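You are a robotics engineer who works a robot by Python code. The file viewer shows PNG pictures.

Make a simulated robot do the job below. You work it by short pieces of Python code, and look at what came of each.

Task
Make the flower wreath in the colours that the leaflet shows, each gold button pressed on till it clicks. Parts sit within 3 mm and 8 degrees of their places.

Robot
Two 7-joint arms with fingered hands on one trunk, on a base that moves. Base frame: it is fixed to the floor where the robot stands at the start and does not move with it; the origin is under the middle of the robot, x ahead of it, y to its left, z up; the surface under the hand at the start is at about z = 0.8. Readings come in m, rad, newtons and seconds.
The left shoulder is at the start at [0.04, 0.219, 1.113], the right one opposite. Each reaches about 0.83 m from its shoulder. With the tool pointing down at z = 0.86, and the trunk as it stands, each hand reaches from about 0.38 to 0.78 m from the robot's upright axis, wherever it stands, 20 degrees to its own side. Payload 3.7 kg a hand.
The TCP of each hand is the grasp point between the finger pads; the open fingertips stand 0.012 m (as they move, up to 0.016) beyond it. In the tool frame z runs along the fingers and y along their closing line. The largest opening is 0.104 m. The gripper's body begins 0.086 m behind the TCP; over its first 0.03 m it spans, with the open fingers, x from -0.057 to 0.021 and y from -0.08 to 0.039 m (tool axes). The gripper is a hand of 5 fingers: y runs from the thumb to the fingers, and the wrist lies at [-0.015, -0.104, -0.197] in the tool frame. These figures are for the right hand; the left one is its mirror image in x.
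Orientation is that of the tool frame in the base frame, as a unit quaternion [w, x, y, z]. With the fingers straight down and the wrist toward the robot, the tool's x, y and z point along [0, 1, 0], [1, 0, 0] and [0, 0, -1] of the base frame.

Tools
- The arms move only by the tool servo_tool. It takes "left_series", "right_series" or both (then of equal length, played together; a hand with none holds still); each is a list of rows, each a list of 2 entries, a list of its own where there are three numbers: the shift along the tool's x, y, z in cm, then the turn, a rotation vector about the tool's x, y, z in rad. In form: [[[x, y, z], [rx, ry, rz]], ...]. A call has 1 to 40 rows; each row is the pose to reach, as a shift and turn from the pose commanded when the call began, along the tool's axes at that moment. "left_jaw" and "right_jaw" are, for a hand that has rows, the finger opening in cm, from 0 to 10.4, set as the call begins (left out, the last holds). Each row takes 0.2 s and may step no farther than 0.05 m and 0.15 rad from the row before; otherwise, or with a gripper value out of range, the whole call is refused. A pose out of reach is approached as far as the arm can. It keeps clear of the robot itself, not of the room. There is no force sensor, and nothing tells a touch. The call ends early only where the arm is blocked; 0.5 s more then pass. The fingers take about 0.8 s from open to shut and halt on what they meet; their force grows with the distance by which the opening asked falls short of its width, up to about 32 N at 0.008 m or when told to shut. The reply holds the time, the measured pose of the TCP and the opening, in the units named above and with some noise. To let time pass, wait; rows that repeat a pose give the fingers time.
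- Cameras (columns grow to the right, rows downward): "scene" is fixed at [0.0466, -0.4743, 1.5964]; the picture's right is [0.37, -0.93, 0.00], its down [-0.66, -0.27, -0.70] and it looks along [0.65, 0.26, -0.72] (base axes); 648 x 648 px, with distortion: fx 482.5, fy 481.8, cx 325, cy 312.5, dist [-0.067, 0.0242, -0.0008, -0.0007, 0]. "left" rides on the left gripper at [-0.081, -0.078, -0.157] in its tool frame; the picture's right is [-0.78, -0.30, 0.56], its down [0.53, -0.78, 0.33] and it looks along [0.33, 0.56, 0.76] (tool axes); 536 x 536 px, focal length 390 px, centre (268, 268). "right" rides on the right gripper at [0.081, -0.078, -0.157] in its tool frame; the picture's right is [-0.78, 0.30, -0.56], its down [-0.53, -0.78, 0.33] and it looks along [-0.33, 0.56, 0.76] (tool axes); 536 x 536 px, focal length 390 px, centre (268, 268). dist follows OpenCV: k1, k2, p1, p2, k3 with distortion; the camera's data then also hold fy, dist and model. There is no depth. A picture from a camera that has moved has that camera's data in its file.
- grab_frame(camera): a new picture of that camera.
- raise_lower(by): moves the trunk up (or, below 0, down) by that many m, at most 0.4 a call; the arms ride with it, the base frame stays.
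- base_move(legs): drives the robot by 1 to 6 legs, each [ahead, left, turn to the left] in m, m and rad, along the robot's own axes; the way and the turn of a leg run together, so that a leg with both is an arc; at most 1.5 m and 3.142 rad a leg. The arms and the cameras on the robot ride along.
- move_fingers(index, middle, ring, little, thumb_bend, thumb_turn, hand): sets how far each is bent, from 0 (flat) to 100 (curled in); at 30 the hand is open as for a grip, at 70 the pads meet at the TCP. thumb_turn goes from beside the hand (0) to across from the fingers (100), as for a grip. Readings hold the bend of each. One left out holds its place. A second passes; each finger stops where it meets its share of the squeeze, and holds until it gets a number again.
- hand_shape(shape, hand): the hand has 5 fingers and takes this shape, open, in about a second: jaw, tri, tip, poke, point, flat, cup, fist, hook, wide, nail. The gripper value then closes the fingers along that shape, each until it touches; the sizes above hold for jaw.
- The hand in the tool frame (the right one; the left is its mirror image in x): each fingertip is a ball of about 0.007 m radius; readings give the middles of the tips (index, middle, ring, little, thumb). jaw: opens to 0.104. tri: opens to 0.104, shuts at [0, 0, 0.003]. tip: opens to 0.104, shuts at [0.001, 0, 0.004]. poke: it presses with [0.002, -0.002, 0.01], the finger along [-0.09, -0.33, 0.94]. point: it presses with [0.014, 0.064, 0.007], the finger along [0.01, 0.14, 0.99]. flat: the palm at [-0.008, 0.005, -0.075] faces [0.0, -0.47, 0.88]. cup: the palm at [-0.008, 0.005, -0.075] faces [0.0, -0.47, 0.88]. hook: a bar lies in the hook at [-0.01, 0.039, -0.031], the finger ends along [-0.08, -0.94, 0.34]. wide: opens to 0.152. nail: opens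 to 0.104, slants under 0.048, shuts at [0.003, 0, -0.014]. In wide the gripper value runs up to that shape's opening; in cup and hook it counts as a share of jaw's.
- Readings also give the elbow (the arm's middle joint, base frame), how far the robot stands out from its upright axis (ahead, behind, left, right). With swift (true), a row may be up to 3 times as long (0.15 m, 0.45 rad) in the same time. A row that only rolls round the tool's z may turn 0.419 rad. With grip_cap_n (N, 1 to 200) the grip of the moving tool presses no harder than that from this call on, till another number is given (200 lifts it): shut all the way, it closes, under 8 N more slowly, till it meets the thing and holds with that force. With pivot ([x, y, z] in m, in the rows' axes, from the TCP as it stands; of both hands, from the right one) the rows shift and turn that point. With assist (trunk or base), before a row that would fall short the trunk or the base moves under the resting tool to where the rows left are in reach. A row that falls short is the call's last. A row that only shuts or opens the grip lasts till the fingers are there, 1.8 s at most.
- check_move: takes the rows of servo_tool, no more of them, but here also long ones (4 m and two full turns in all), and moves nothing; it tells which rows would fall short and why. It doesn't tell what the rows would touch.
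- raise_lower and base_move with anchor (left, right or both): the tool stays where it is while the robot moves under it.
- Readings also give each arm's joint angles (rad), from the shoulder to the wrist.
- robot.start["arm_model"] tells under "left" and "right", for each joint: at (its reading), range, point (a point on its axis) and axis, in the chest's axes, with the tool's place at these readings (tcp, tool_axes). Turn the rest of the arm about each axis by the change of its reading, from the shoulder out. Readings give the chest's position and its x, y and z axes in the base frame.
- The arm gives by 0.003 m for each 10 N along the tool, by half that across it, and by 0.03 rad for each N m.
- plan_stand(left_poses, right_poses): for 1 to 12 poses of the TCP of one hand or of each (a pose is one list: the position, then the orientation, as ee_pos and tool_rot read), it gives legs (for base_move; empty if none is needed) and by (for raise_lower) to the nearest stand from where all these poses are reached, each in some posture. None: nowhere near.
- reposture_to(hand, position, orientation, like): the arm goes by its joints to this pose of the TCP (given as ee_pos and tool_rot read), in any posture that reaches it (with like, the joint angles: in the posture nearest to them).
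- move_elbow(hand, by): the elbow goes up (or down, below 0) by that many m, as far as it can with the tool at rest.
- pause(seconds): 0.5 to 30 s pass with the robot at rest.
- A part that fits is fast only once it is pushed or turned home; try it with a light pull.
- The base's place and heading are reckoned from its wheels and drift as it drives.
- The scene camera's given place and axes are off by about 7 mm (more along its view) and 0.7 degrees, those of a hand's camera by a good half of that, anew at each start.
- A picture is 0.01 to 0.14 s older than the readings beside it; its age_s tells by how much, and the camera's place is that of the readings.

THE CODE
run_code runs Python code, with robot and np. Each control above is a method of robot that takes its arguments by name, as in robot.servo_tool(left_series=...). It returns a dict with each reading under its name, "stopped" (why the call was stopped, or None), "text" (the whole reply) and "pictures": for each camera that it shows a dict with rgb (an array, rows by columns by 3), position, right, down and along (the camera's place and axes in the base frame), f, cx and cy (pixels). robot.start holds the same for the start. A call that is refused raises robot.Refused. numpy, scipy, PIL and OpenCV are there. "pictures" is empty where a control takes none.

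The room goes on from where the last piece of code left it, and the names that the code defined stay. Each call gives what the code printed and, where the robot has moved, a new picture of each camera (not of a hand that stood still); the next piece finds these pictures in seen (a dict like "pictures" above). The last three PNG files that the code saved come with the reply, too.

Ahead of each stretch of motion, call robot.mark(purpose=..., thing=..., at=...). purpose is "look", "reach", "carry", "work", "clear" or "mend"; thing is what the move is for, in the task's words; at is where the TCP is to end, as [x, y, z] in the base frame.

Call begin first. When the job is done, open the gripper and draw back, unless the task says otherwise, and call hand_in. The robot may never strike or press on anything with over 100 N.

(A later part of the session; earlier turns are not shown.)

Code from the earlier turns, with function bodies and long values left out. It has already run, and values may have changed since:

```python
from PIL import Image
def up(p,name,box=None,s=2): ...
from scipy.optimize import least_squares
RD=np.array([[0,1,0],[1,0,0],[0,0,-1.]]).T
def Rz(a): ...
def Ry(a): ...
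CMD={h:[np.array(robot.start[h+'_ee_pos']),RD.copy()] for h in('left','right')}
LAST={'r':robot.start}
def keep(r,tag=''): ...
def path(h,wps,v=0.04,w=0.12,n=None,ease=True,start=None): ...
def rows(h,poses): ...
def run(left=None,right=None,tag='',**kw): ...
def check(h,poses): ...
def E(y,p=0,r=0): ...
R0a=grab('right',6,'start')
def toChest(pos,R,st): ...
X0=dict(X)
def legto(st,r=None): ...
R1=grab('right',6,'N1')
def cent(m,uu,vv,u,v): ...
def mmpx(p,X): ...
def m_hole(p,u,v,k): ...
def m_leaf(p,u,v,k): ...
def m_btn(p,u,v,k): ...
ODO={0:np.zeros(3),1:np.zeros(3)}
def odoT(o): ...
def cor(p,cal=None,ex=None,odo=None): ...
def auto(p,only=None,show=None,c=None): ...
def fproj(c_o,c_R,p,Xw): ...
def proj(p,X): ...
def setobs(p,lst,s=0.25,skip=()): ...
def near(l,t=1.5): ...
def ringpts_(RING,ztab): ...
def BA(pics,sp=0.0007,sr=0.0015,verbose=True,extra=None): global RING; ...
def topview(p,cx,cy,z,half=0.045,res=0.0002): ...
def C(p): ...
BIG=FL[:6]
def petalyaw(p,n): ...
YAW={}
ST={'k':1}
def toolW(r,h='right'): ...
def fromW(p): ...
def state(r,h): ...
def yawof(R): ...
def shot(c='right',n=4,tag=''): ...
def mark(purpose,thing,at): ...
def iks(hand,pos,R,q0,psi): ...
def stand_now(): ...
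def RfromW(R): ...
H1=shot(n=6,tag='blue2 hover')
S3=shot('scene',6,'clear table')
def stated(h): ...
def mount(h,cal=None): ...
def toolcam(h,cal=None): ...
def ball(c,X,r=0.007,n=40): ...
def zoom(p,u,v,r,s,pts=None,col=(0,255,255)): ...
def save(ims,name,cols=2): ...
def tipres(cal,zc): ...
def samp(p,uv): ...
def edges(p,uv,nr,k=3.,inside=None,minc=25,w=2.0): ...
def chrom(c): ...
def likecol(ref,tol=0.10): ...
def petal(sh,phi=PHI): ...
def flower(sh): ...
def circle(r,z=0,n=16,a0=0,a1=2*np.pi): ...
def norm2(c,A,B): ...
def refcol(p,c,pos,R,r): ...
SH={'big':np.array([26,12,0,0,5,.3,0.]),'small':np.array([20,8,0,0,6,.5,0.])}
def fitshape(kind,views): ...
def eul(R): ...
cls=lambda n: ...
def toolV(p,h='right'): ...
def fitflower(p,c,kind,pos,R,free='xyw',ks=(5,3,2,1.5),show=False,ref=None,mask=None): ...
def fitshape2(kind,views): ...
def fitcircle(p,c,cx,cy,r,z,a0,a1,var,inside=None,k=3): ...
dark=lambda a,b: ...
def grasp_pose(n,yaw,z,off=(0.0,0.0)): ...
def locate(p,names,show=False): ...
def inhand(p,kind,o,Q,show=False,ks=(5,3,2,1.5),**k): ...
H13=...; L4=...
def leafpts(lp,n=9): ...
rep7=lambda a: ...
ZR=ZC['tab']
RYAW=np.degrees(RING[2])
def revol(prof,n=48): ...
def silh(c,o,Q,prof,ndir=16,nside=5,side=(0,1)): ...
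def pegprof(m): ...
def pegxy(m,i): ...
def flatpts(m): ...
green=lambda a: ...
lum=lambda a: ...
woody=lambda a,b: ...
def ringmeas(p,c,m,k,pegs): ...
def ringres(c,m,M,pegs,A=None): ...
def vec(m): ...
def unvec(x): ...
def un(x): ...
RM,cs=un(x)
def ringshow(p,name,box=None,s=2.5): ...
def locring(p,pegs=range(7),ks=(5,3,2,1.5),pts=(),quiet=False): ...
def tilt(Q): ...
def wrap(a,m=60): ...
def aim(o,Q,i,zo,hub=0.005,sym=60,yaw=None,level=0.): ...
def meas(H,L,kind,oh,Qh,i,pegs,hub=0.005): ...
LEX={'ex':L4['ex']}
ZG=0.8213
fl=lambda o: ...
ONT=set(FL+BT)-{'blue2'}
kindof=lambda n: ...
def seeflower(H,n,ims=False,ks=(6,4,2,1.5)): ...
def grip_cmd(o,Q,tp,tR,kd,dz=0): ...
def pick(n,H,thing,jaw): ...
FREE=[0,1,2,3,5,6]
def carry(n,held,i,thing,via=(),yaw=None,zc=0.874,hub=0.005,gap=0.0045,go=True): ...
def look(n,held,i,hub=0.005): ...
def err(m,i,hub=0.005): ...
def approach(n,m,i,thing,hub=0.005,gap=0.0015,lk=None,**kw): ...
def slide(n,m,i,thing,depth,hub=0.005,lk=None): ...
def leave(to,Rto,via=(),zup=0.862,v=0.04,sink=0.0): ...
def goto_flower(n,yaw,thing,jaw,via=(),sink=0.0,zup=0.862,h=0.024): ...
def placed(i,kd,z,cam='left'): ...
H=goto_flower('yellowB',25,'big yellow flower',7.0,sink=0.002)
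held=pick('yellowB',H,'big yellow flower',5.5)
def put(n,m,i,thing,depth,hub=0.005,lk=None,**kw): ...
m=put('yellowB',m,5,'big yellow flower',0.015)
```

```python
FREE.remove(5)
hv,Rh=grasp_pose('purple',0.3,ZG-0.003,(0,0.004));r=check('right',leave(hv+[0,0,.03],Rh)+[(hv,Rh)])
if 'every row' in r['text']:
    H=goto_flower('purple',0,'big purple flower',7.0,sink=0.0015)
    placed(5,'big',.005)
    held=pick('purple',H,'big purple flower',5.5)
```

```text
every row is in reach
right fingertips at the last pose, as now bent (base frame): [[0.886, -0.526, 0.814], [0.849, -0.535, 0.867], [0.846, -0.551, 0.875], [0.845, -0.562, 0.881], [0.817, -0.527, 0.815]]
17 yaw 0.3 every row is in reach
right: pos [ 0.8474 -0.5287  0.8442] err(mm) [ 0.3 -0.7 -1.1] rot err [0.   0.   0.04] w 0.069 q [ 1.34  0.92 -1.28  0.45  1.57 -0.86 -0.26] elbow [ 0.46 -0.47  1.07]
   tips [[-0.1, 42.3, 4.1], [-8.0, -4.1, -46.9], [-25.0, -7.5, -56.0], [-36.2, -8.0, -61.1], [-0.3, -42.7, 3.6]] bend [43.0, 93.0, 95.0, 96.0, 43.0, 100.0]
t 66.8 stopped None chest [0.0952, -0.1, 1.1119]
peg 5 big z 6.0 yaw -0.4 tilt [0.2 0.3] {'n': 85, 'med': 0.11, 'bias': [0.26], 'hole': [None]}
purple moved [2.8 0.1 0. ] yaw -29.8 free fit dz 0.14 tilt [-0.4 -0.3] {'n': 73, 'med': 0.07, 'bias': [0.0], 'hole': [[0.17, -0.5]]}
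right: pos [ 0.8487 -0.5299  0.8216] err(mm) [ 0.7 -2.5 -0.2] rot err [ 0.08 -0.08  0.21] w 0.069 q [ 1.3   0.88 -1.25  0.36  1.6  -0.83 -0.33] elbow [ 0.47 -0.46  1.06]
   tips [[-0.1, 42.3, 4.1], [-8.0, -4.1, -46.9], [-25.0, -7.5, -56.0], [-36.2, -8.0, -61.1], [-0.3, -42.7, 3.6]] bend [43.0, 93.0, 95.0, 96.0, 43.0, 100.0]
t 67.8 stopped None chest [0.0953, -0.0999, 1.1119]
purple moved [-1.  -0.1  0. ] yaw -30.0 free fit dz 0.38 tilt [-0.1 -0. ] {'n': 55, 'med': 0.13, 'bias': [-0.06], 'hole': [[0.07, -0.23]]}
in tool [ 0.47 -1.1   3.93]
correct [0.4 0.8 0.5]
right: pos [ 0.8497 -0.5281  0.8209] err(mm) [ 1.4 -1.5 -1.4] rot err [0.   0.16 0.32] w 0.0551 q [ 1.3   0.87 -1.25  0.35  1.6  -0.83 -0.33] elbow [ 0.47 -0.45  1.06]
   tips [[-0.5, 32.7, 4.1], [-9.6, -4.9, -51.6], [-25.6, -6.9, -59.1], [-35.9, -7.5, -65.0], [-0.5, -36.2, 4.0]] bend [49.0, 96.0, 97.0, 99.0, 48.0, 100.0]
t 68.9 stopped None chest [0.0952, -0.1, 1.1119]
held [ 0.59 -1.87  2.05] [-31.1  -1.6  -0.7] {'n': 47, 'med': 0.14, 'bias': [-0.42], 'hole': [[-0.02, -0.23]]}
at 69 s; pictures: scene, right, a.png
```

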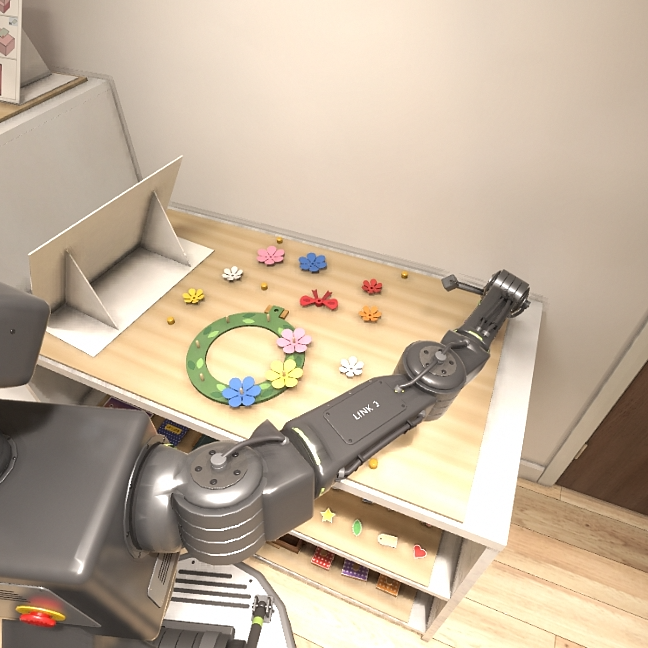

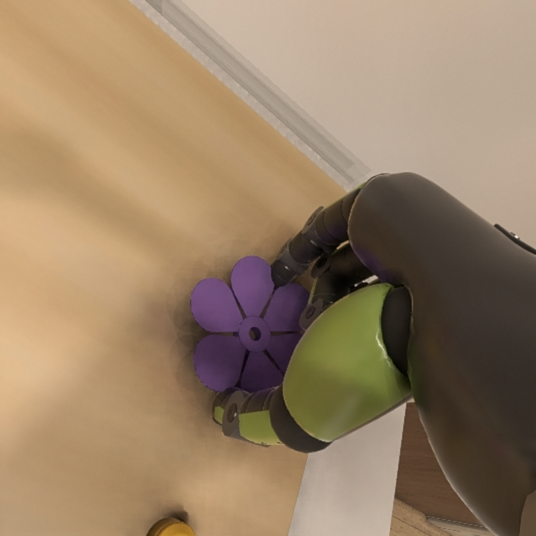

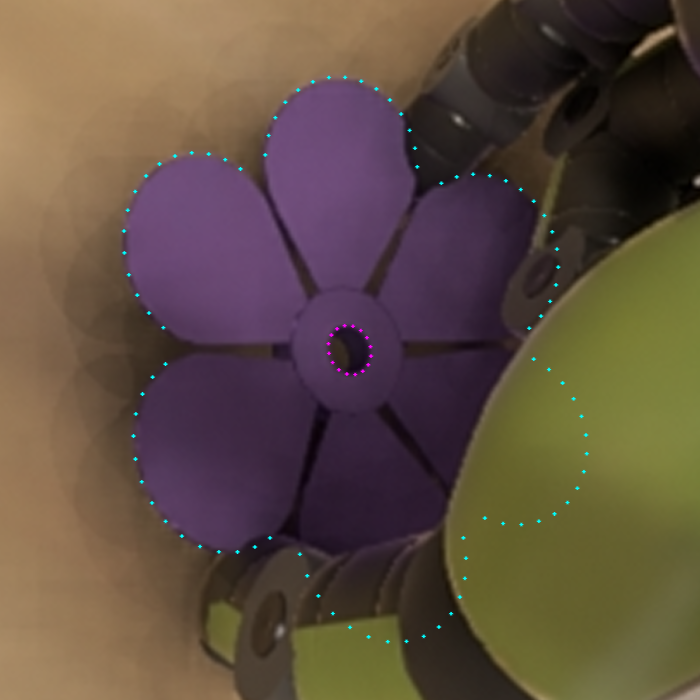

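```python
ONT.discard('purple')
m=carry('purple',held,3,'big purple flower',via=[([0.70,-0.31,0.876],E(14))],yaw=28,gap=0.004)
if m: m=put('purple',m,3,'big purple flower',0.015)
```

```text
21 yaw 29.6 every row is in reach
right: pos [ 0.4972 -0.0287  0.8506] err(mm) [ 0.9 -1.3 -1.3] rot err [-0.04  0.16  0.11] w 0.0537 q [ 1.33  0.6  -1.56  2.24  0.7  -1.49  1.43] elbow [ 0.5  -0.37  1.05]
   tips [[-0.5, 32.7, 4.1], [-9.2, -3.3, -48.5], [-24.4, -7.0, -58.0], [-35.4, -7.7, -64.5], [-0.5, -36.0, 2.8]] bend [50.0, 94.0, 96.0, 97.0, 50.0, 100.0]
t 74.3 stopped None chest [0.0949, -0.0973, 1.1107]
right ring fit: n 146 of 155 med 0.15 ex [-0.3  1.  -0.6 -2.5 -1.3 -1.4]
in hand [ 0.5 -0.8  2. ] {'n': 43, 'med': 0.12, 'bias': [0.15], 'hole': [[-0.66, -0.03]]}
mono: bottom-peg [ 0.31 -0.59  4.4 ] yaw 0.5 tilt [-1.2 -0.4]
left ring fit: n 303 of 341 med 0.19 ex [ 0.4 -0.5  1.1  1.5  0.6 -0.6]
stereo: bottom-peg [ 0.99 -0.85  3.54] yaw 0.5 tilt [-1.5  0.2] {'n': 116, 'med': 0.15, 'bias': [0.38, 0.08], 'hole': [[-0.48, 0.01], [-0.07, 0.26]]}
right: pos [ 0.4964 -0.0281  0.8496] err(mm) [ 1.1 -1.6 -0.3] rot err [-0.26  0.02  0.12] w 0.0541 q [ 1.33  0.6  -1.56  2.24  0.7  -1.5   1.44] elbow [ 0.5  -0.37  1.05]
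   tips [[-0.5, 32.7, 4.1], [-9.2, -3.3, -48.5], [-24.4, -7.0, -58.0], [-35.4, -8.2, -62.9], [-0.5, -36.0, 2.8]] bend [50.0, 94.0, 96.0, 97.0, 50.0, 100.0]
t 74.9 stopped None chest [0.0949, -0.0971, 1.1107]
right ring fit: n 144 of 150 med 0.15 ex [ 0.2  0.5 -1.7 -0.4 -2.1 -2. ]
in hand [ 0.7 -1.1  1.5] {'n': 42, 'med': 0.16, 'bias': [0.02], 'hole': [[-0.66, -0.14]]}
mono: bottom-peg [-0.53  0.2   3.92] yaw -0.1 tilt [-1.3 -0. ]
left ring fit: n 300 of 349 med 0.17 ex [ 0.1 -0.6  0.9  1.4  1.  -0.1]
stereo: bottom-peg [ 0.56 -0.28  2.59] yaw -0.1 tilt [-1.6  0.7] {'n': 115, 'med': 0.17, 'bias': [0.62, 0.01], 'hole': [[-0.19, -0.02], [-0.21, 0.18]]}
right: pos [ 0.4956 -0.0281  0.8335] err(mm) [ 0.9 -1.8  1.2] rot err [-0.3   0.18  0.12] w 0.0546 q [ 1.3   0.6  -1.58  2.22  0.65 -1.48  1.44] elbow [ 0.5  -0.38  1.04]
   tips [[0.8, 35.6, 3.7], [-8.5, -4.3, -48.4], [-24.9, -7.5, -55.0], [-35.6, -7.4, -62.0], [0.1, -34.8, 3.1]] bend [49.0, 93.0, 95.0, 96.0, 50.0, 100.0]
t 76.5 stopped None chest [0.0949, -0.0972, 1.1107]
right ring fit: n 134 of 143 med 0.15 ex [ 0.2  0.2 -0.7 -1.8 -1.6 -1.8]
in hand [-0.3  0.3 -0.2] {'n': 44, 'med': 0.1, 'bias': [0.46], 'hole': [None]}
mono: bottom-peg [  0.5    0.01 -11.79] yaw 0.7 tilt [-0.6  4. ]
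left ring fit: n 286 of 326 med 0.18 ex [ 0.2 -1.   1.2  1.   0.8 -0.3]
stereo: bottom-peg [  0.29  -0.04 -11.17] yaw 0.7 tilt [-0.7  4.6] {'n': 114, 'med': 0.13, 'bias': [0.38, 0.06], 'hole': [None, None]}
at 77 s; pictures: scene, right, a.png
```

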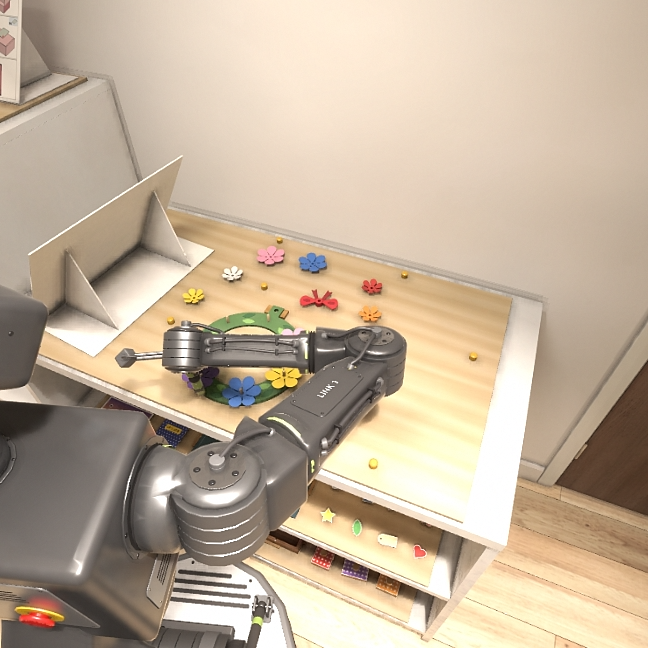

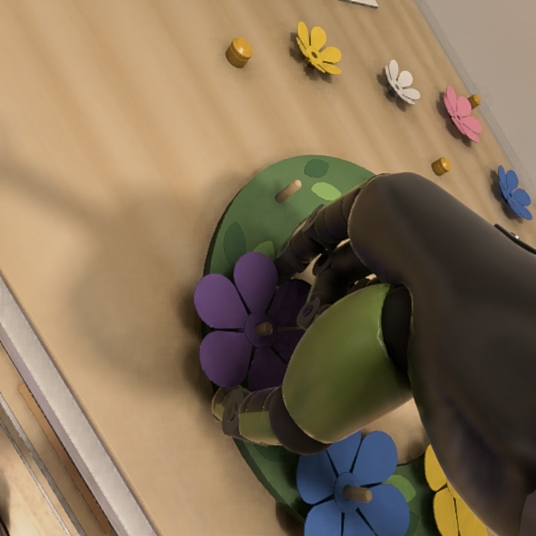

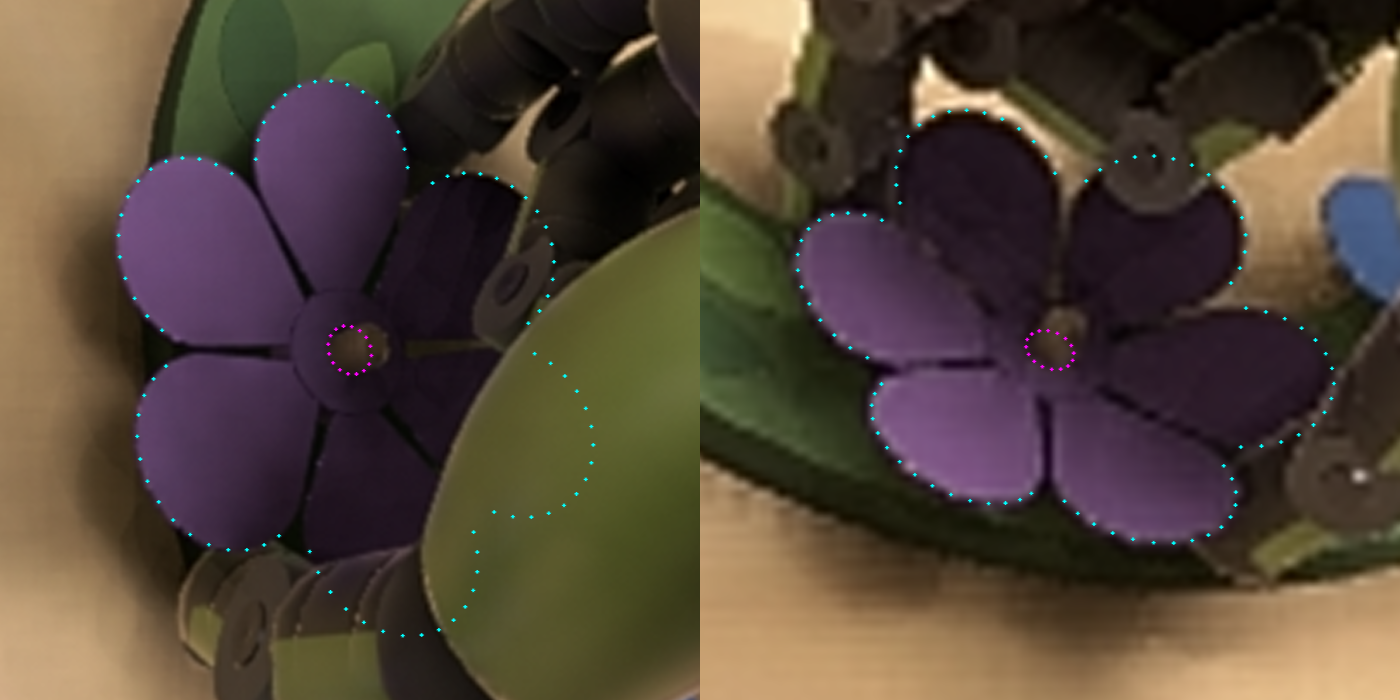

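```python
ims=[]
for p in(R1,R0a,L4,H1,H13,S3):
    c=C(p);k=mmpx(c,X0['bow']);ims.append(zoom(p,*proj(c,X0['bow'])[0],55*k,260/(55*k)+1e-6))
save(ims,'a.png',3)
save([topview(C(p),*X0['bow'],0.055,0.0002) for p in(R1,R0a,L4,S3)],'b.png')
```

```text
at 77 s; pictures: a.png, b.png
```

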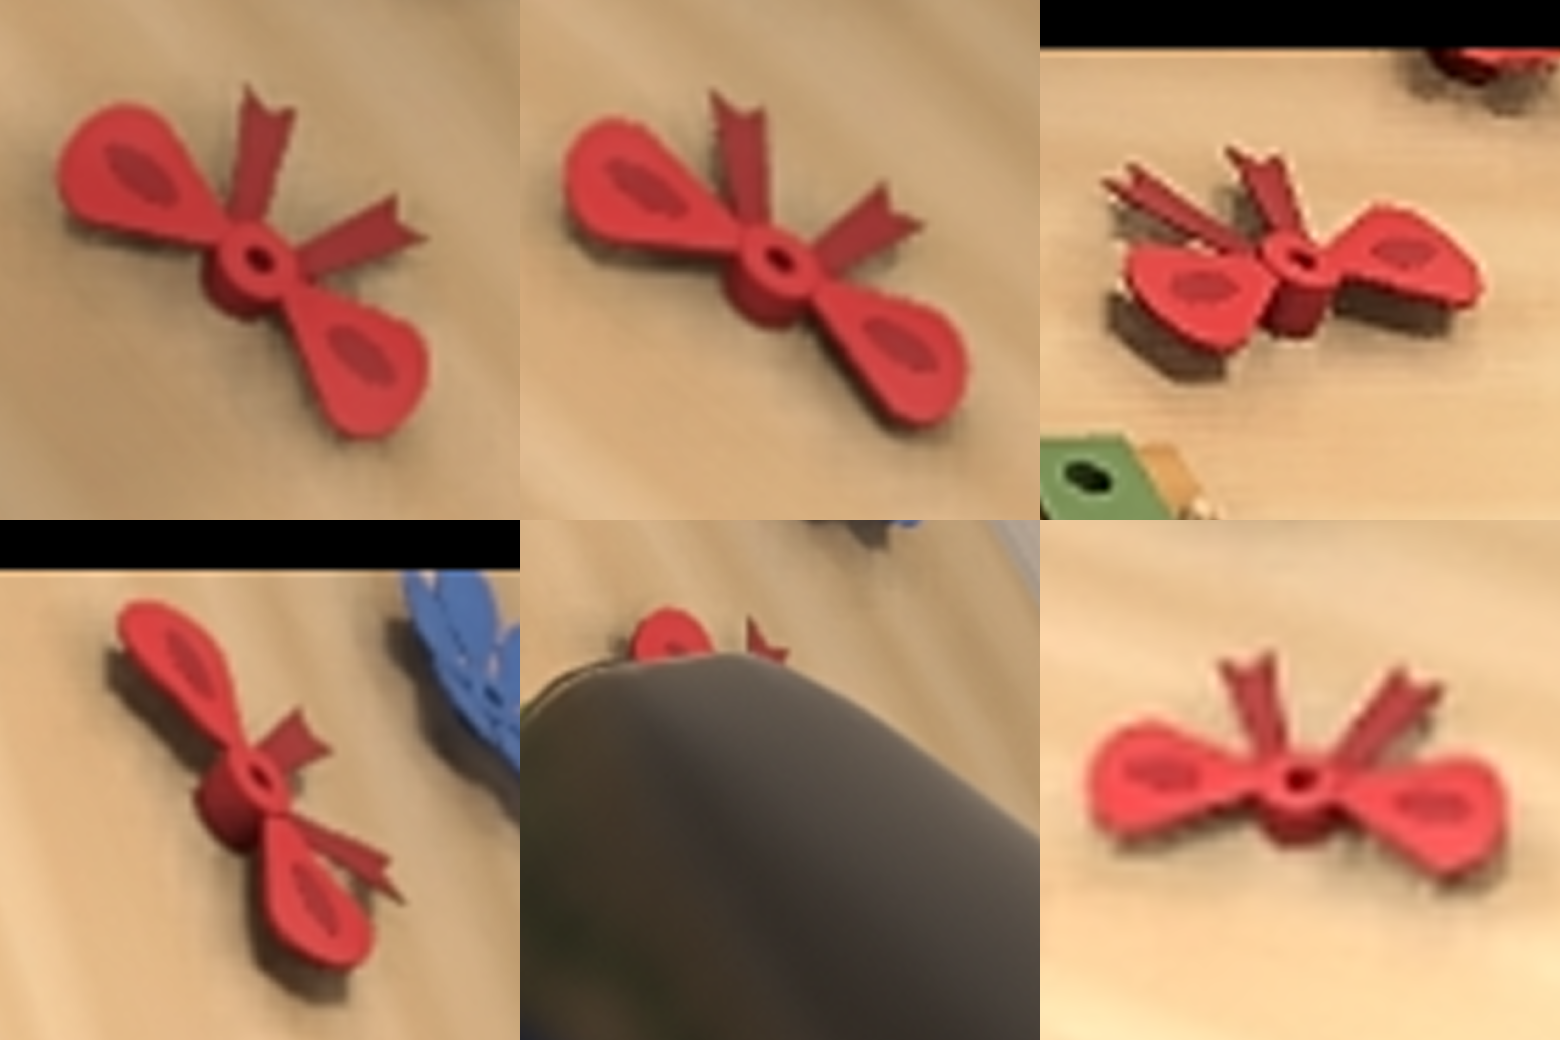

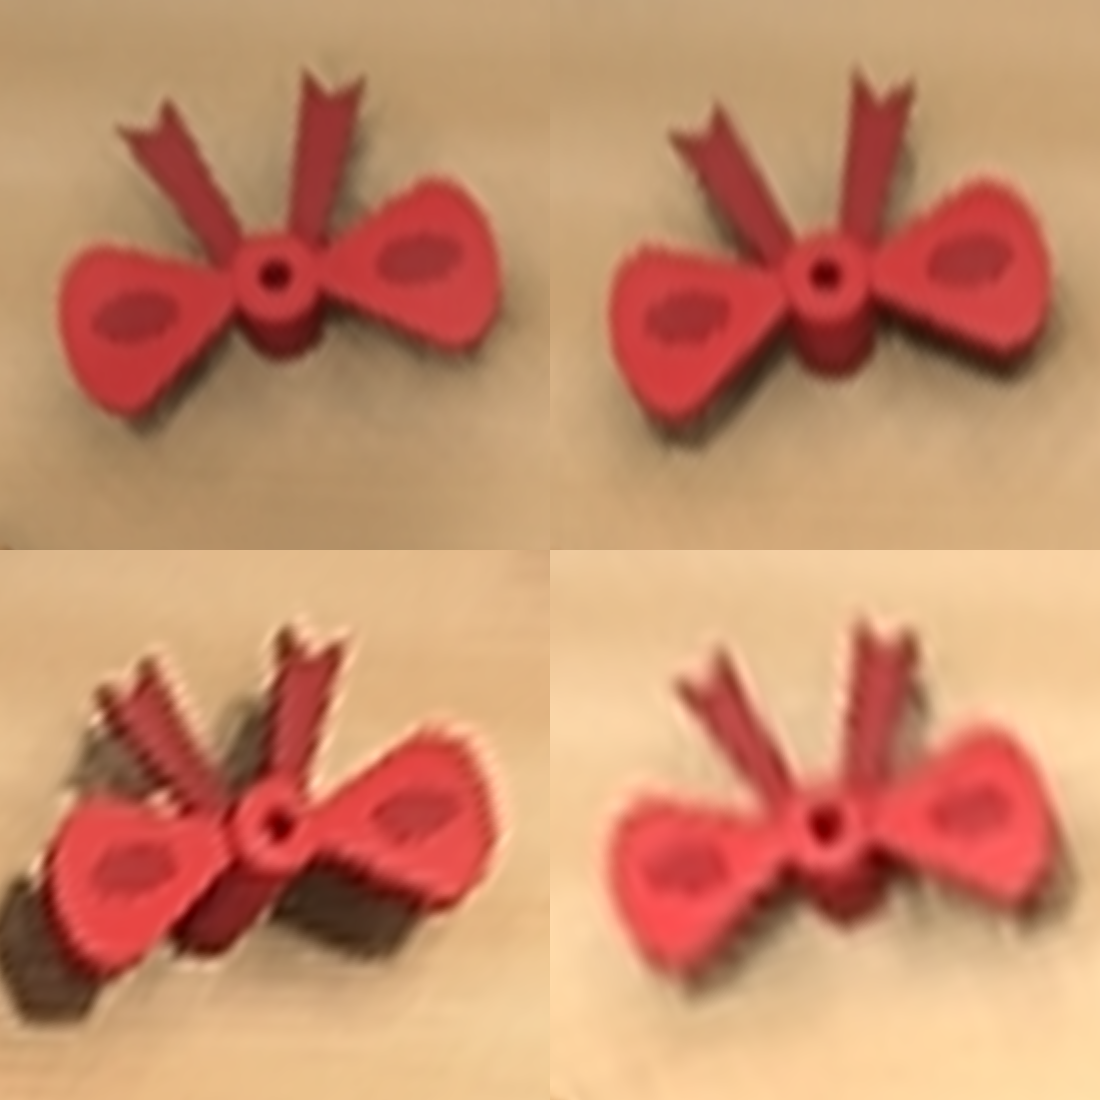

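```python
FREE.remove(3);BOWYAW=11.0
hv=np.r_[X0['bow'][:2],0.868];Rh=E(BOWYAW)
pl=leave(hv,Rh,sink=0.002,zup=0.864)
r=check('right',pl)
FS=(0.097,-0.045,35,0)
def virt2(st,seq):
    sn=stand_now();out=[]
    for p,R in seq:
        pc,Rc=toChest(p,R,st);out.append((Rz(sn[2])@pc+[sn[0],sn[1],0],Rz(sn[2])@Rc))
    r=robot.check_move(right_series=rows('right',out));print(r['text'].split('\n')[0])
pk=lambda i,z=0.83:np.r_[pegxy(RM,i)[:2],z];at=lambda n,z=0.82:np.r_[X0[n][:2],z]
virt2(FS,[(at('bow',.87),E(11)),(at('bow'),E(11)),(at('bow',.88),E(60)),(pk(0,.88),E(120)),(pk(0,.87),E(178.5)),(pk(0),E(178.5)),(pk(0,.88),E(178.5)),(at('bow',.88),E(90)),(at('blue1'),E(0)),(pk(1),E(29))])
virt2(FS,[(at('pink1'),E(-10)),(pk(2,.87),E(29)),(pk(2),E(29)),(at('yellowS'),E(14)),(pk(2,.88),E(70)),(pk(3,.87),E(89)),(pk(3),E(89)),(pk(4,.87),E(89)),(pk(4),E(89)),(pk(5),E(89)),(at('red2',.86),E(70)),(at('red2'),E(70))])
```

```text
every row is in reach
right fingertips at the last pose, as now bent (base frame): [[0.828, -0.152, 0.864], [0.791, -0.168, 0.916], [0.792, -0.184, 0.924], [0.793, -0.195, 0.93], [0.759, -0.165, 0.865]]
every row is in reach
every row is in reach
at 77 s; pictures: scene
```

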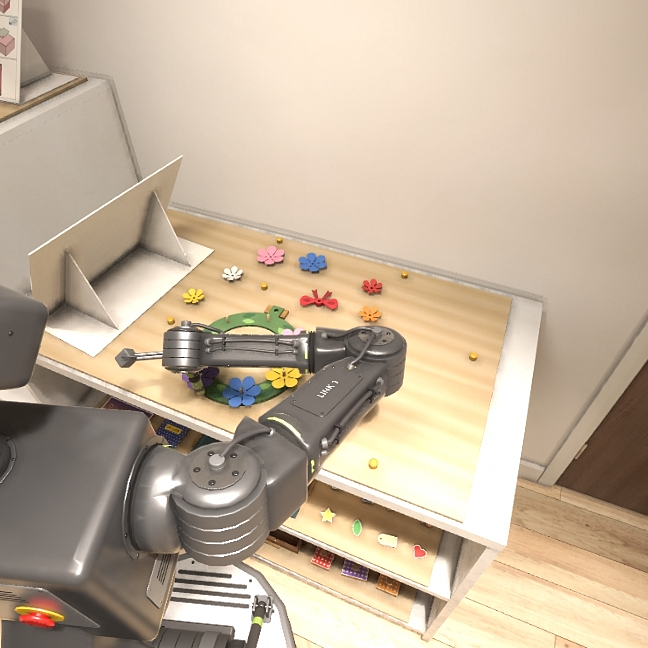

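```python
mark('reach','bow',hv)
r=run(right=pl,right_jaw=7.0,grip_cap_n=10);B1=shot(n=4,tag='bow hover');placed(3,'big',.005)
locate(B1,sorted(ONT))
r0=LAST['r'];lg=legto((0.097,-0.046,35));print(lg)
r=keep(robot.base_move(legs=lg,anchor='both'),'F');print(r['stopped'],r['robot x, y, heading'],r['time_s'],r['chest position'])
ODO[2]=ODO[1].copy();ST['k']=2
for h in('left','right'): print(state(r,h))
B2=shot(n=4,tag='bow hover F');L8=shot('left',4,'F')
```

```text
right: pos [ 0.7936 -0.1624  0.8677] err(mm) [ 0.9 -2.4 -0.3] rot err [0.   0.   0.14] w 0.0684 q [ 1.4   0.72 -1.44  1.31  1.   -1.08  0.8 ] elbow [ 0.49 -0.41  1.07]
   tips [[-0.4, 41.5, 3.8], [-8.8, -4.5, -47.9], [-24.9, -7.5, -55.0], [-35.6, -7.4, -62.0], [0.4, -42.6, 2.5]] bend [43.0, 93.0, 95.0, 96.0, 43.0, 100.0]
t 79.8 stopped None chest [0.0949, -0.0985, 1.1105]
peg 3 big z 6.0 yaw -1.0 tilt [-0.3  0.2] {'n': 86, 'med': 0.15, 'bias': [0.05], 'hole': [None]}
located ['blue1', 'bow', 'orange', 'pink1'] [-1.   0.4 -0.2 -1.  -0.2 -1.9] 0.17
[[0.02487367111280737, 0.049974439482338526, 0.3088652381980153]]
None [0.0931, -0.0422, 0.62] 83.0 [0.096, -0.0437, 1.1114]
left: pos [0.3016 0.2124 0.9758] err(mm) [ 1.3  1.  -1.2] rot err [-0.18  0.37  0.67] w 0.1036 q [ 1.65  1.15 -1.64  2.19  2.15 -0.85  0.45] elbow [-0.05  0.47  1.12]
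   tips [[-6.7, 57.8, 2.5], [10.9, 58.5, 4.1], [28.4, 59.9, 0.1], [42.8, 57.1, -19.0], [0.4, -59.0, 2.0]] bend [30.0, 30.0, 30.0, 30.0, 30.0, 97.0]
right: pos [ 0.7964 -0.1554  0.8677] err(mm) [ 3.7  4.6 -0.3] rot err [ 0.18 -0.15  0.87] w 0.0684 q [ 1.32  1.38 -1.42  1.66  1.04 -1.    0.84] elbow [ 0.5  -0.4   1.09]
   tips [[-0.4, 41.5, 3.8], [-8.8, -4.5, -47.9], [-24.9, -7.5, -55.0], [-35.6, -7.4, -62.0], [0.4, -42.6, 2.5]] bend [43.0, 93.0, 95.0, 96.0, 43.0, 100.0]
at 83 s; pictures: scene, right
```

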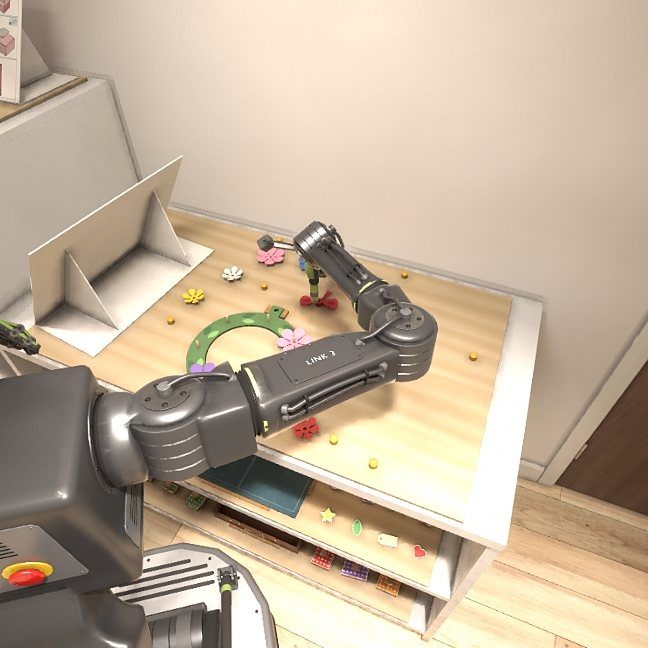

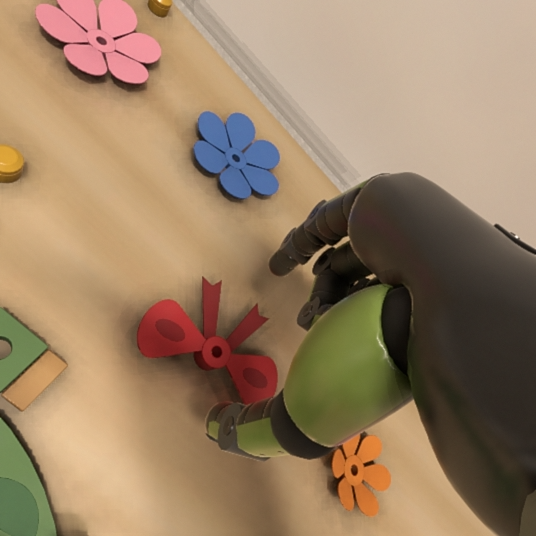

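```python
def restand(k,L,H):
    """odometry offset of stand k from the ring (left camera) and the loose parts (right camera)"""
    x=ODO[k].copy();A=flatpts(RM)[0]
    for kk in(12,6,3,2):
        ODO[k]=x;M=ringmeas(L,cor(L),RM,kk,[])
        ob=[]
        if kk<=3:
            for p in(L,H):
                p['obs']={};setobs(p,[t for t in auto(p,sorted(ONT)) if np.hypot(t[4],t[5])<6])
                ob+=[(p,n,o) for n,o in p['obs'].items()]
        def f(x):
            od={k:x};r=[ringres(cor(L,odo=od),RM,M,[],A)*.3]+[proj(cor(p,odo=od),X0[n])[0]-o[:2] for p,n,o in ob];return np.concatenate(r)
        s=least_squares(f,x,x_scale=1e-3,loss='cauchy',f_scale=1. if kk>3 else .6);x=s.x
    ODO[k]=x;print('odo',x,[(p['cam'],n,e.round(1).tolist()) for (p,n,o),e in zip(ob,s.fun[len(A):].reshape(-1,2))])
restand(2,L8,B2)
locring(L8,FREE,ks=(3,2,1.5));LEX['ex']=L8['ex'];locate(B2,sorted(ONT))
tp,tR=toolV(B2);print(tp,eul(tR@RD.T),toolW(LAST['r'])[0],CMD['right'][0])
CMD['right']=[tp-[0,0,tp[2]-CMD['right'][0][2]],E(yawof(tR))]
tv=topview(C(B2),*X0['bow'],0.055,0.0001);Image.fromarray(tv).save('a.png');up(L8,'b.png',None,2)
```

```text
odo [ 0.0005  0.0001 -0.0083] [('left', 'bB', [-0.4, -0.5]), ('left', 'bC', [-0.6, -0.4]), ('left', 'bE', [0.1, 0.0]), ('left', 'bow', [-0.1, -0.4]), ('left', 'orange', [-0.0, -0.4]), ('left', 'red2', [-0.1, -0.1]), ('left', 'white1', [-0.3, -0.7]), ('left', 'white2', [0.1, -0.2]), ('left', 'yellowS', [-0.4, -0.6]), ('right', 'blue1', [-1.1, 0.3]), ('right', 'bow', [-1.5, 0.9]), ('right', 'orange', [-0.3, 1.0]), ('right', 'pink1', [-1.8, -0.5])]
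left ring fit: n 321 of 387 med 0.18 ex [ 0.9  0.7 -0.9  1.  -1.6  0.9]
located ['blue1', 'bow', 'orange', 'pink1'] [-0.5  0.2 -1.  -0.2 -0.5 -0.7] 0.14
[ 0.7948 -0.1582  0.8687] [11.6 -0.1 -0.1] [ 0.796  -0.159   0.8677] [ 0.7927 -0.16    0.868 ]
at 83 s; pictures: a.png, b.png
```

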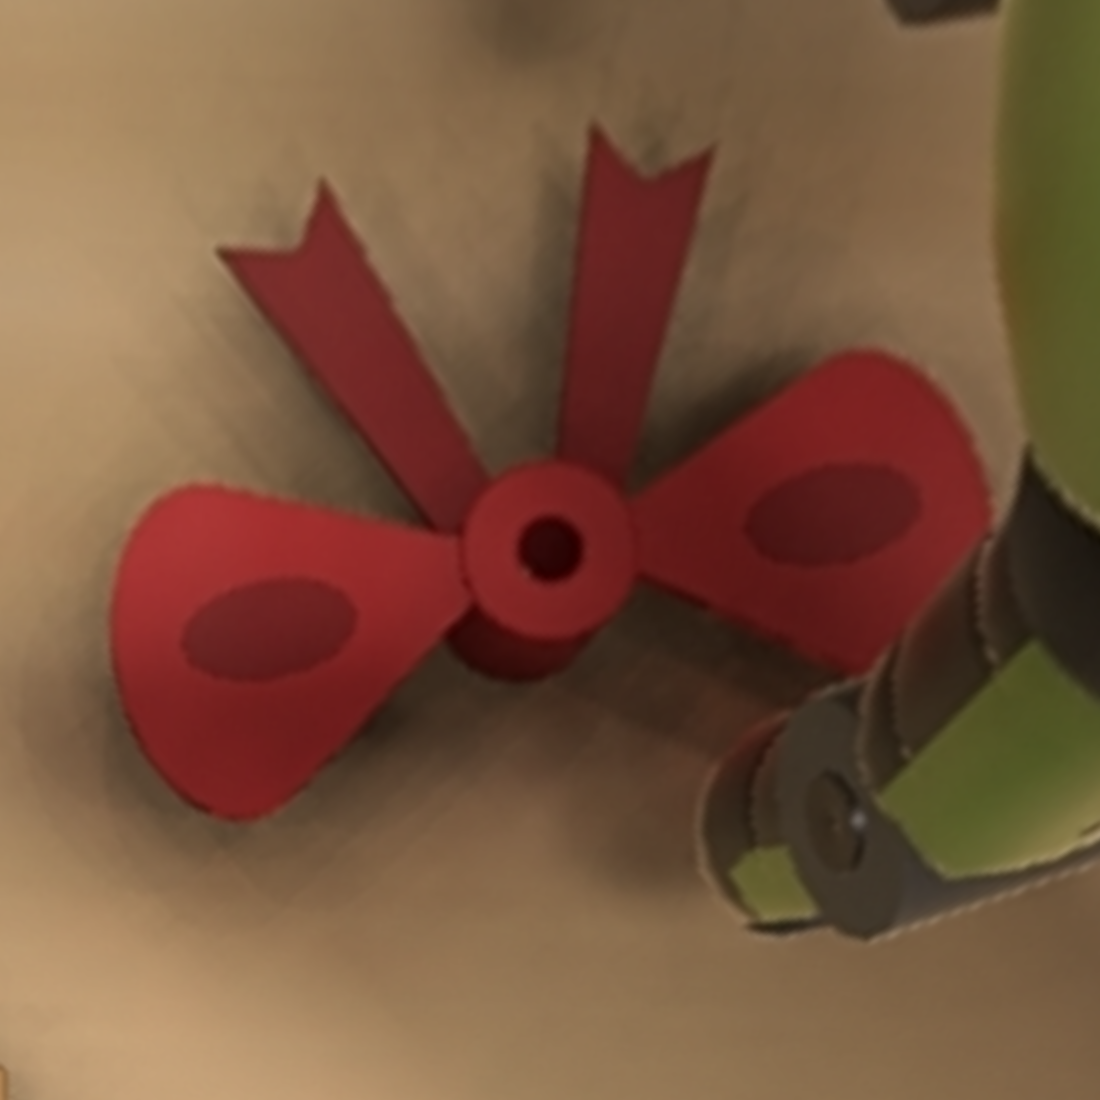

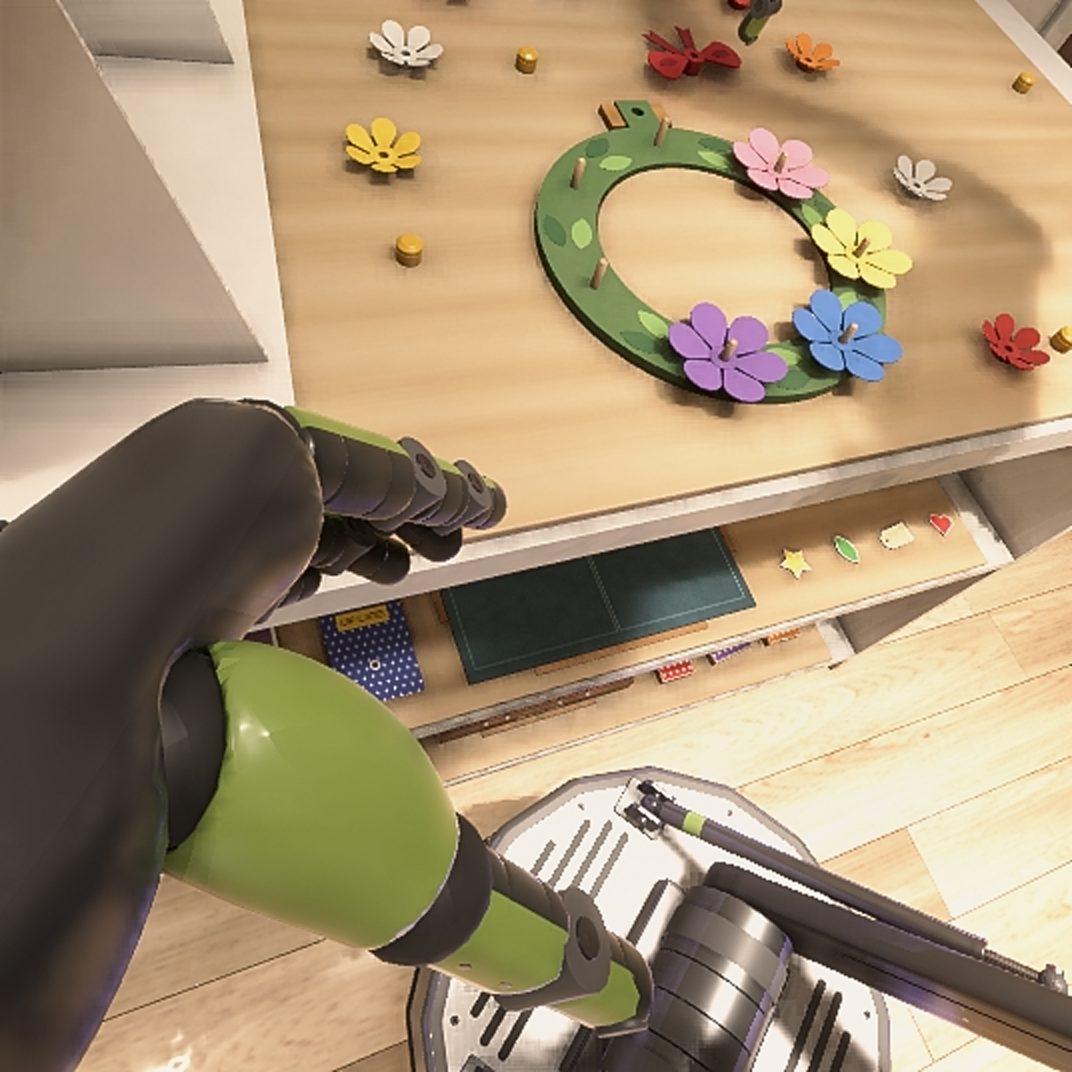

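```python
from scipy.interpolate import CubicSpline
def tvw(pts): a=np.array(pts,float);return np.c_[X0['bow'][0]+(550-a[:,1])*1e-4,X0['bow'][1]+(550-a[:,0])*1e-4,np.full(len(a),X0['bow'][2])]
def tobow(P_): return (P_-X0['bow'])@Rz(11.6)*1000
wing=tobow(tvw([(430,533),(330,513),(215,486),(175,490),(140,520),(116,580),(111,630),(122,695),(155,765),(200,810),(240,820),(275,805),(350,725),(435,643)]))[:,:2]
tail=tobow(tvw([(487,470),(323,178),(300,252),(217,248),(430,522)]))[:,:2];ell=tobow(tvw([(269,630)]))[0,:2]
BP=np.r_[wing.ravel(),tail.ravel(),ell,9,5,0,0,-2,0]
def bowpts(bp):
    w=bp[:28].reshape(-1,2);t=bp[28:38].reshape(-1,2);e=bp[38:42];w0,w1,t0,t1=bp[42:46];out=[]
    cs=CubicSpline(np.r_[0,np.cumsum(np.linalg.norm(np.diff(wing,axis=0),axis=1))],w);Ls=cs.x[-1]
    for d in(0,0.002):
        a=cs((np.linspace(0.02,0.98,36)+d)*Ls);W=np.c_[a,w0+w1*(a[:,1]-30)/30]
        b=np.vstack([t[i]+np.outer(np.linspace(.2,.85,n)+d,t[i+1]-t[i]) for i,n in enumerate((8,2,2,8))]);T=np.c_[b,t0+t1*(np.hypot(*b.T)-25)/20]
        out.append(np.vstack([W,T])/1000)
    A,B=out;m=np.array([1,-1,1]);hub=circle(0.0088,0,8,np.radians(125),np.radians(240))
    return np.vstack([A,A*m]),np.vstack([B,(2*A-B)*m])
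_flower=flower
def flower(sh): return bowpts(sh) if len(sh)>10 else _flower(sh)
def redlike(a,b):
    qa=a[...,1]/(a[...,0]+3);qb=b[...,1]/(b[...,0]+3);return np.clip((.5-qa)/.1,0,1)*np.clip((qb-qa-.1)/.1,0,1)
V=[B2,B1,R1,R0a,L4,H1,S3];cs=[C(p) for p in V];x=np.r_[BP,np.zeros(2*len(V)),11.6]
def bw(x,i): A,B=bowpts(x[:46]);R=Rz(x[-1]);o=X0['bow']+np.r_[x[46+2*i:48+2*i],0]/1000;return o+A@R.T,o+B@R.T,o
for k in(4,3,2,1.5):
    M=[]
    for i,(p,c) in enumerate(zip(V,cs)):
        A,B,o=bw(x,i);uv,nr=norm2(c,A,B);off,w=edges(p,uv,nr,k,redlike,w=1.5,minc=18);M.append((uv+off[:,None]*nr,nr,w,m_hole(p,*proj(c,o)[0],mmpx(c,o))))
    def f(x):
        r=[(x[:42]-BP[:42])*.15]
        for i,(c,m) in enumerate(zip(cs,M)):
            A,B,o=bw(x,i);r+=[((proj(c,A)-m[0])*m[1]).sum(1)*m[2],(proj(c,o)[0]-m[3][:2])*2,x[46+2*i:48+2*i]*.5]
        return np.concatenate(r)
    s=least_squares(f,x,loss='soft_l1' if k>2 else 'cauchy',f_scale=.3,max_nfev=20);x=s.x
SH['bow']=x[:46];YAW['bow']=x[-1];print(x[42:],np.median(np.abs(s.fun[s.fun!=0])),[int((m[2]>0).sum()) for m in M]);print(x[28:38])
ims=[]
for i,(p,c) in enumerate(zip(V,cs)):
    k=mmpx(c,X0['bow']);ims.append(zoom(p,*proj(c,X0['bow'])[0],55*k,260/(55*k)+1e-6,proj(c,bw(x,i)[0])))
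save(ims[:1]+ims[2:],'a.png',3)
```

```text
[-1.2631  0.252  -3.3911  0.0093 -0.0045  0.0641 -0.0452  0.0331 -0.0933 -0.0159 -0.0875 -0.0813  0.0905 -0.6624  0.2166  0.2254  0.1093  0.1395 11.424 ] 0.11666523702962829 [102, 108, 108, 104, 104, 101, 105]
[ 9.1273  3.1647 43.7666 14.0988 36.1525 17.6734 38.0503 26.197   6.1189  9.9316]
at 83 s; pictures: a.png
```

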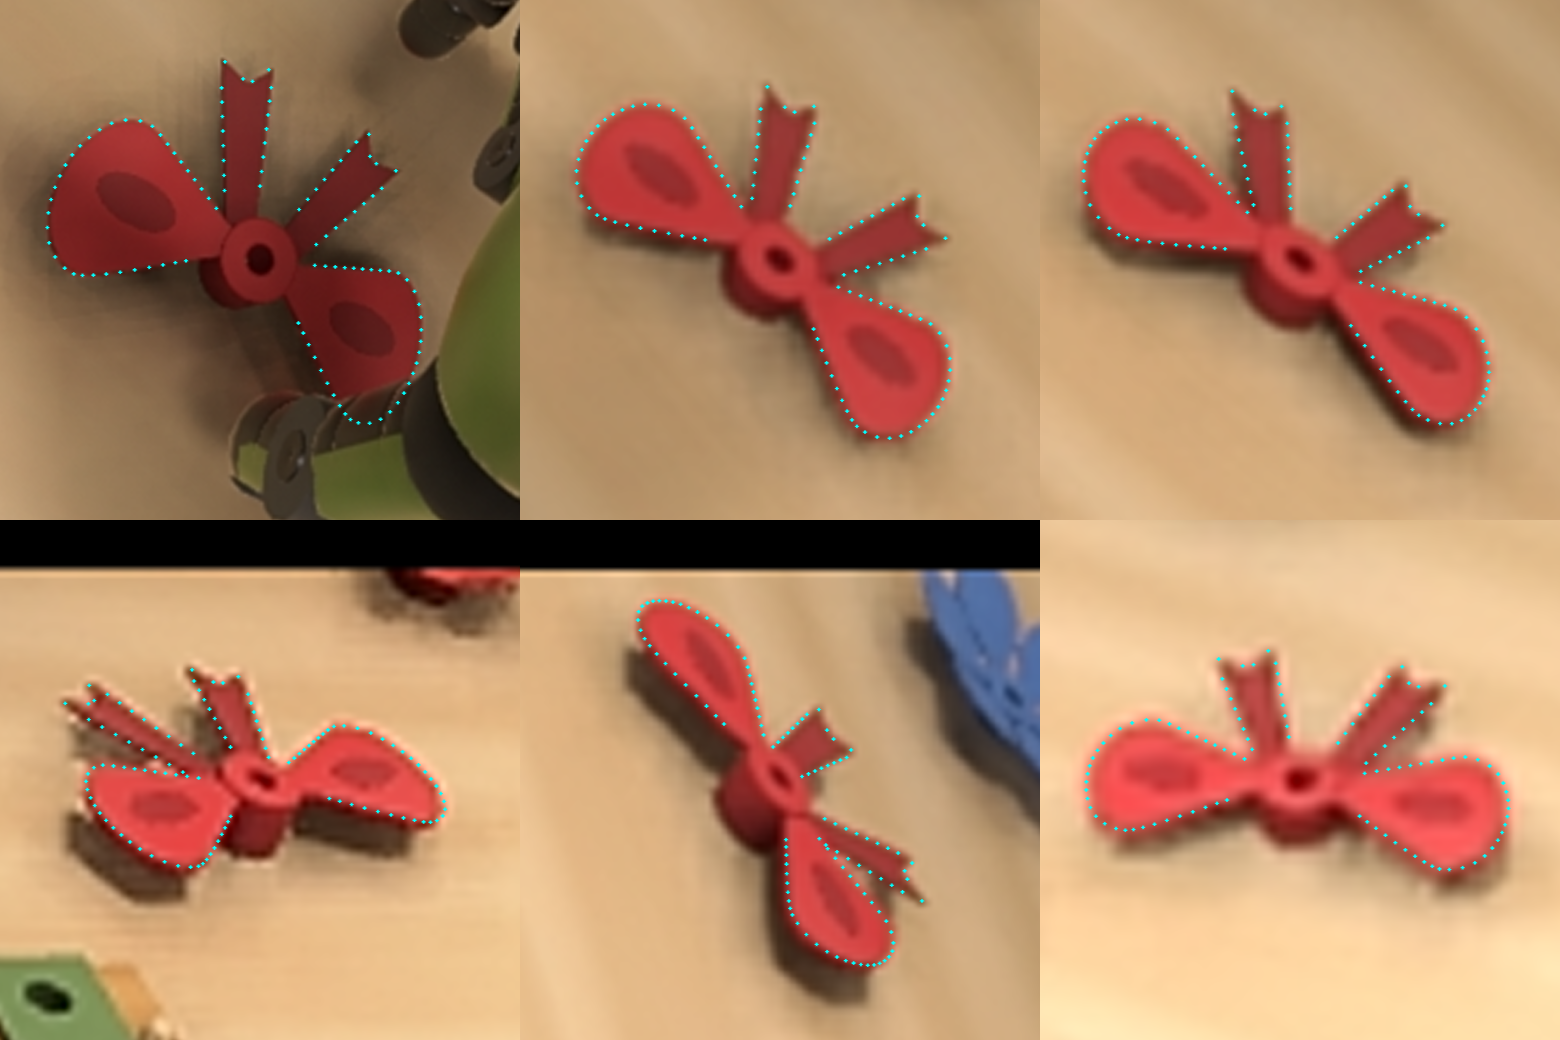

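```python
_likecol=likecol
def likecol(ref,tol=0.10): return redlike if isinstance(ref,str) else _likecol(ref,tol)
_fitflower=fitflower
def fitflower(p,c,kind,pos,R,free='xyw',ks=(5,3,2,1.5),show=False,ref=None,mask=None):
    return _fitflower(p,c,kind,pos,R,free,ks,show,'red' if kind=='bow' else ref,mask)
kindof=lambda n:'big' if n in BIG else 'bow' if n=='bow' else 'small'
ok,o,Q,tp,tR=seeflower(B2,'bow')
def pitched(y,a): return Rz(y)@Ry(a)@RD
Rb=pitched(YAW['bow'],1.5);print(Rb@[0,1,0])
def bow_cmd(o,Q,tp,tR,dz):
    want=o+Q@[0.002,0,0];want[2]=o[2]-0.0008+dz
    return CMD['right'][0]+want-tp,Rz(wrap(eul(Q)[0]-yawof(tR),360))@pitched(yawof(CMD['right'][1]),1.5)
g,Rg=bow_cmd(o,Q,tp,tR,0.013);mark('reach','bow',g)
r=run(right=path('right',[(g+[0,0,0.01],Rg),(g,Rg)],v=0.012),right_jaw=4.2);B3=shot(n=4,tag='bow low')
ims=[];ok,o,Q,tp,tR=seeflower(B3,'bow',ims);print(tR.T@(o-tp)*1000,tp);save(ims,'a.png',1)
```

```text
located ['blue1', 'orange', 'pink1'] [-0.3  0.3 -1.  -0.  -0.9 -0.9] 0.11
bow moved [ 0.1 -0.   0. ] yaw 11.4 free fit dz -0.14 tilt [-0.1  0.2] {'n': 94, 'med': 0.09, 'bias': [0.02], 'hole': [[-0.35, -0.08]]}
[ 0.9799  0.1976 -0.0262]
right: pos [ 0.7963 -0.1598  0.8343] err(mm) [ 1.6 -0.3 -0.3] rot err [-0.15 -0.21  0.33] w 0.0428 q [ 1.26  1.35 -1.44  1.61  1.03 -0.95  0.86] elbow [ 0.5  -0.4   1.09]
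   tips [[0.7, 28.2, 3.5], [-8.8, -4.5, -47.9], [-24.9, -7.2, -54.7], [-35.6, -7.4, -62.0], [-0.5, -29.2, 2.8]] bend [54.0, 93.0, 95.0, 96.0, 54.0, 100.0]
t 84.7 stopped None chest [0.0959, -0.0435, 1.1114]
bow moved [ 1.1 -0.2  0. ] yaw 11.3 free fit dz 0.92 tilt [-0.5 -0.4] {'n': 76, 'med': 0.15, 'bias': [-0.21], 'hole': [[-0.11, -0.06]]}
[-1.3005 -2.0333 11.2755] [ 0.7956 -0.1583  0.8349]
at 85 s; pictures: scene, right, a.png
```

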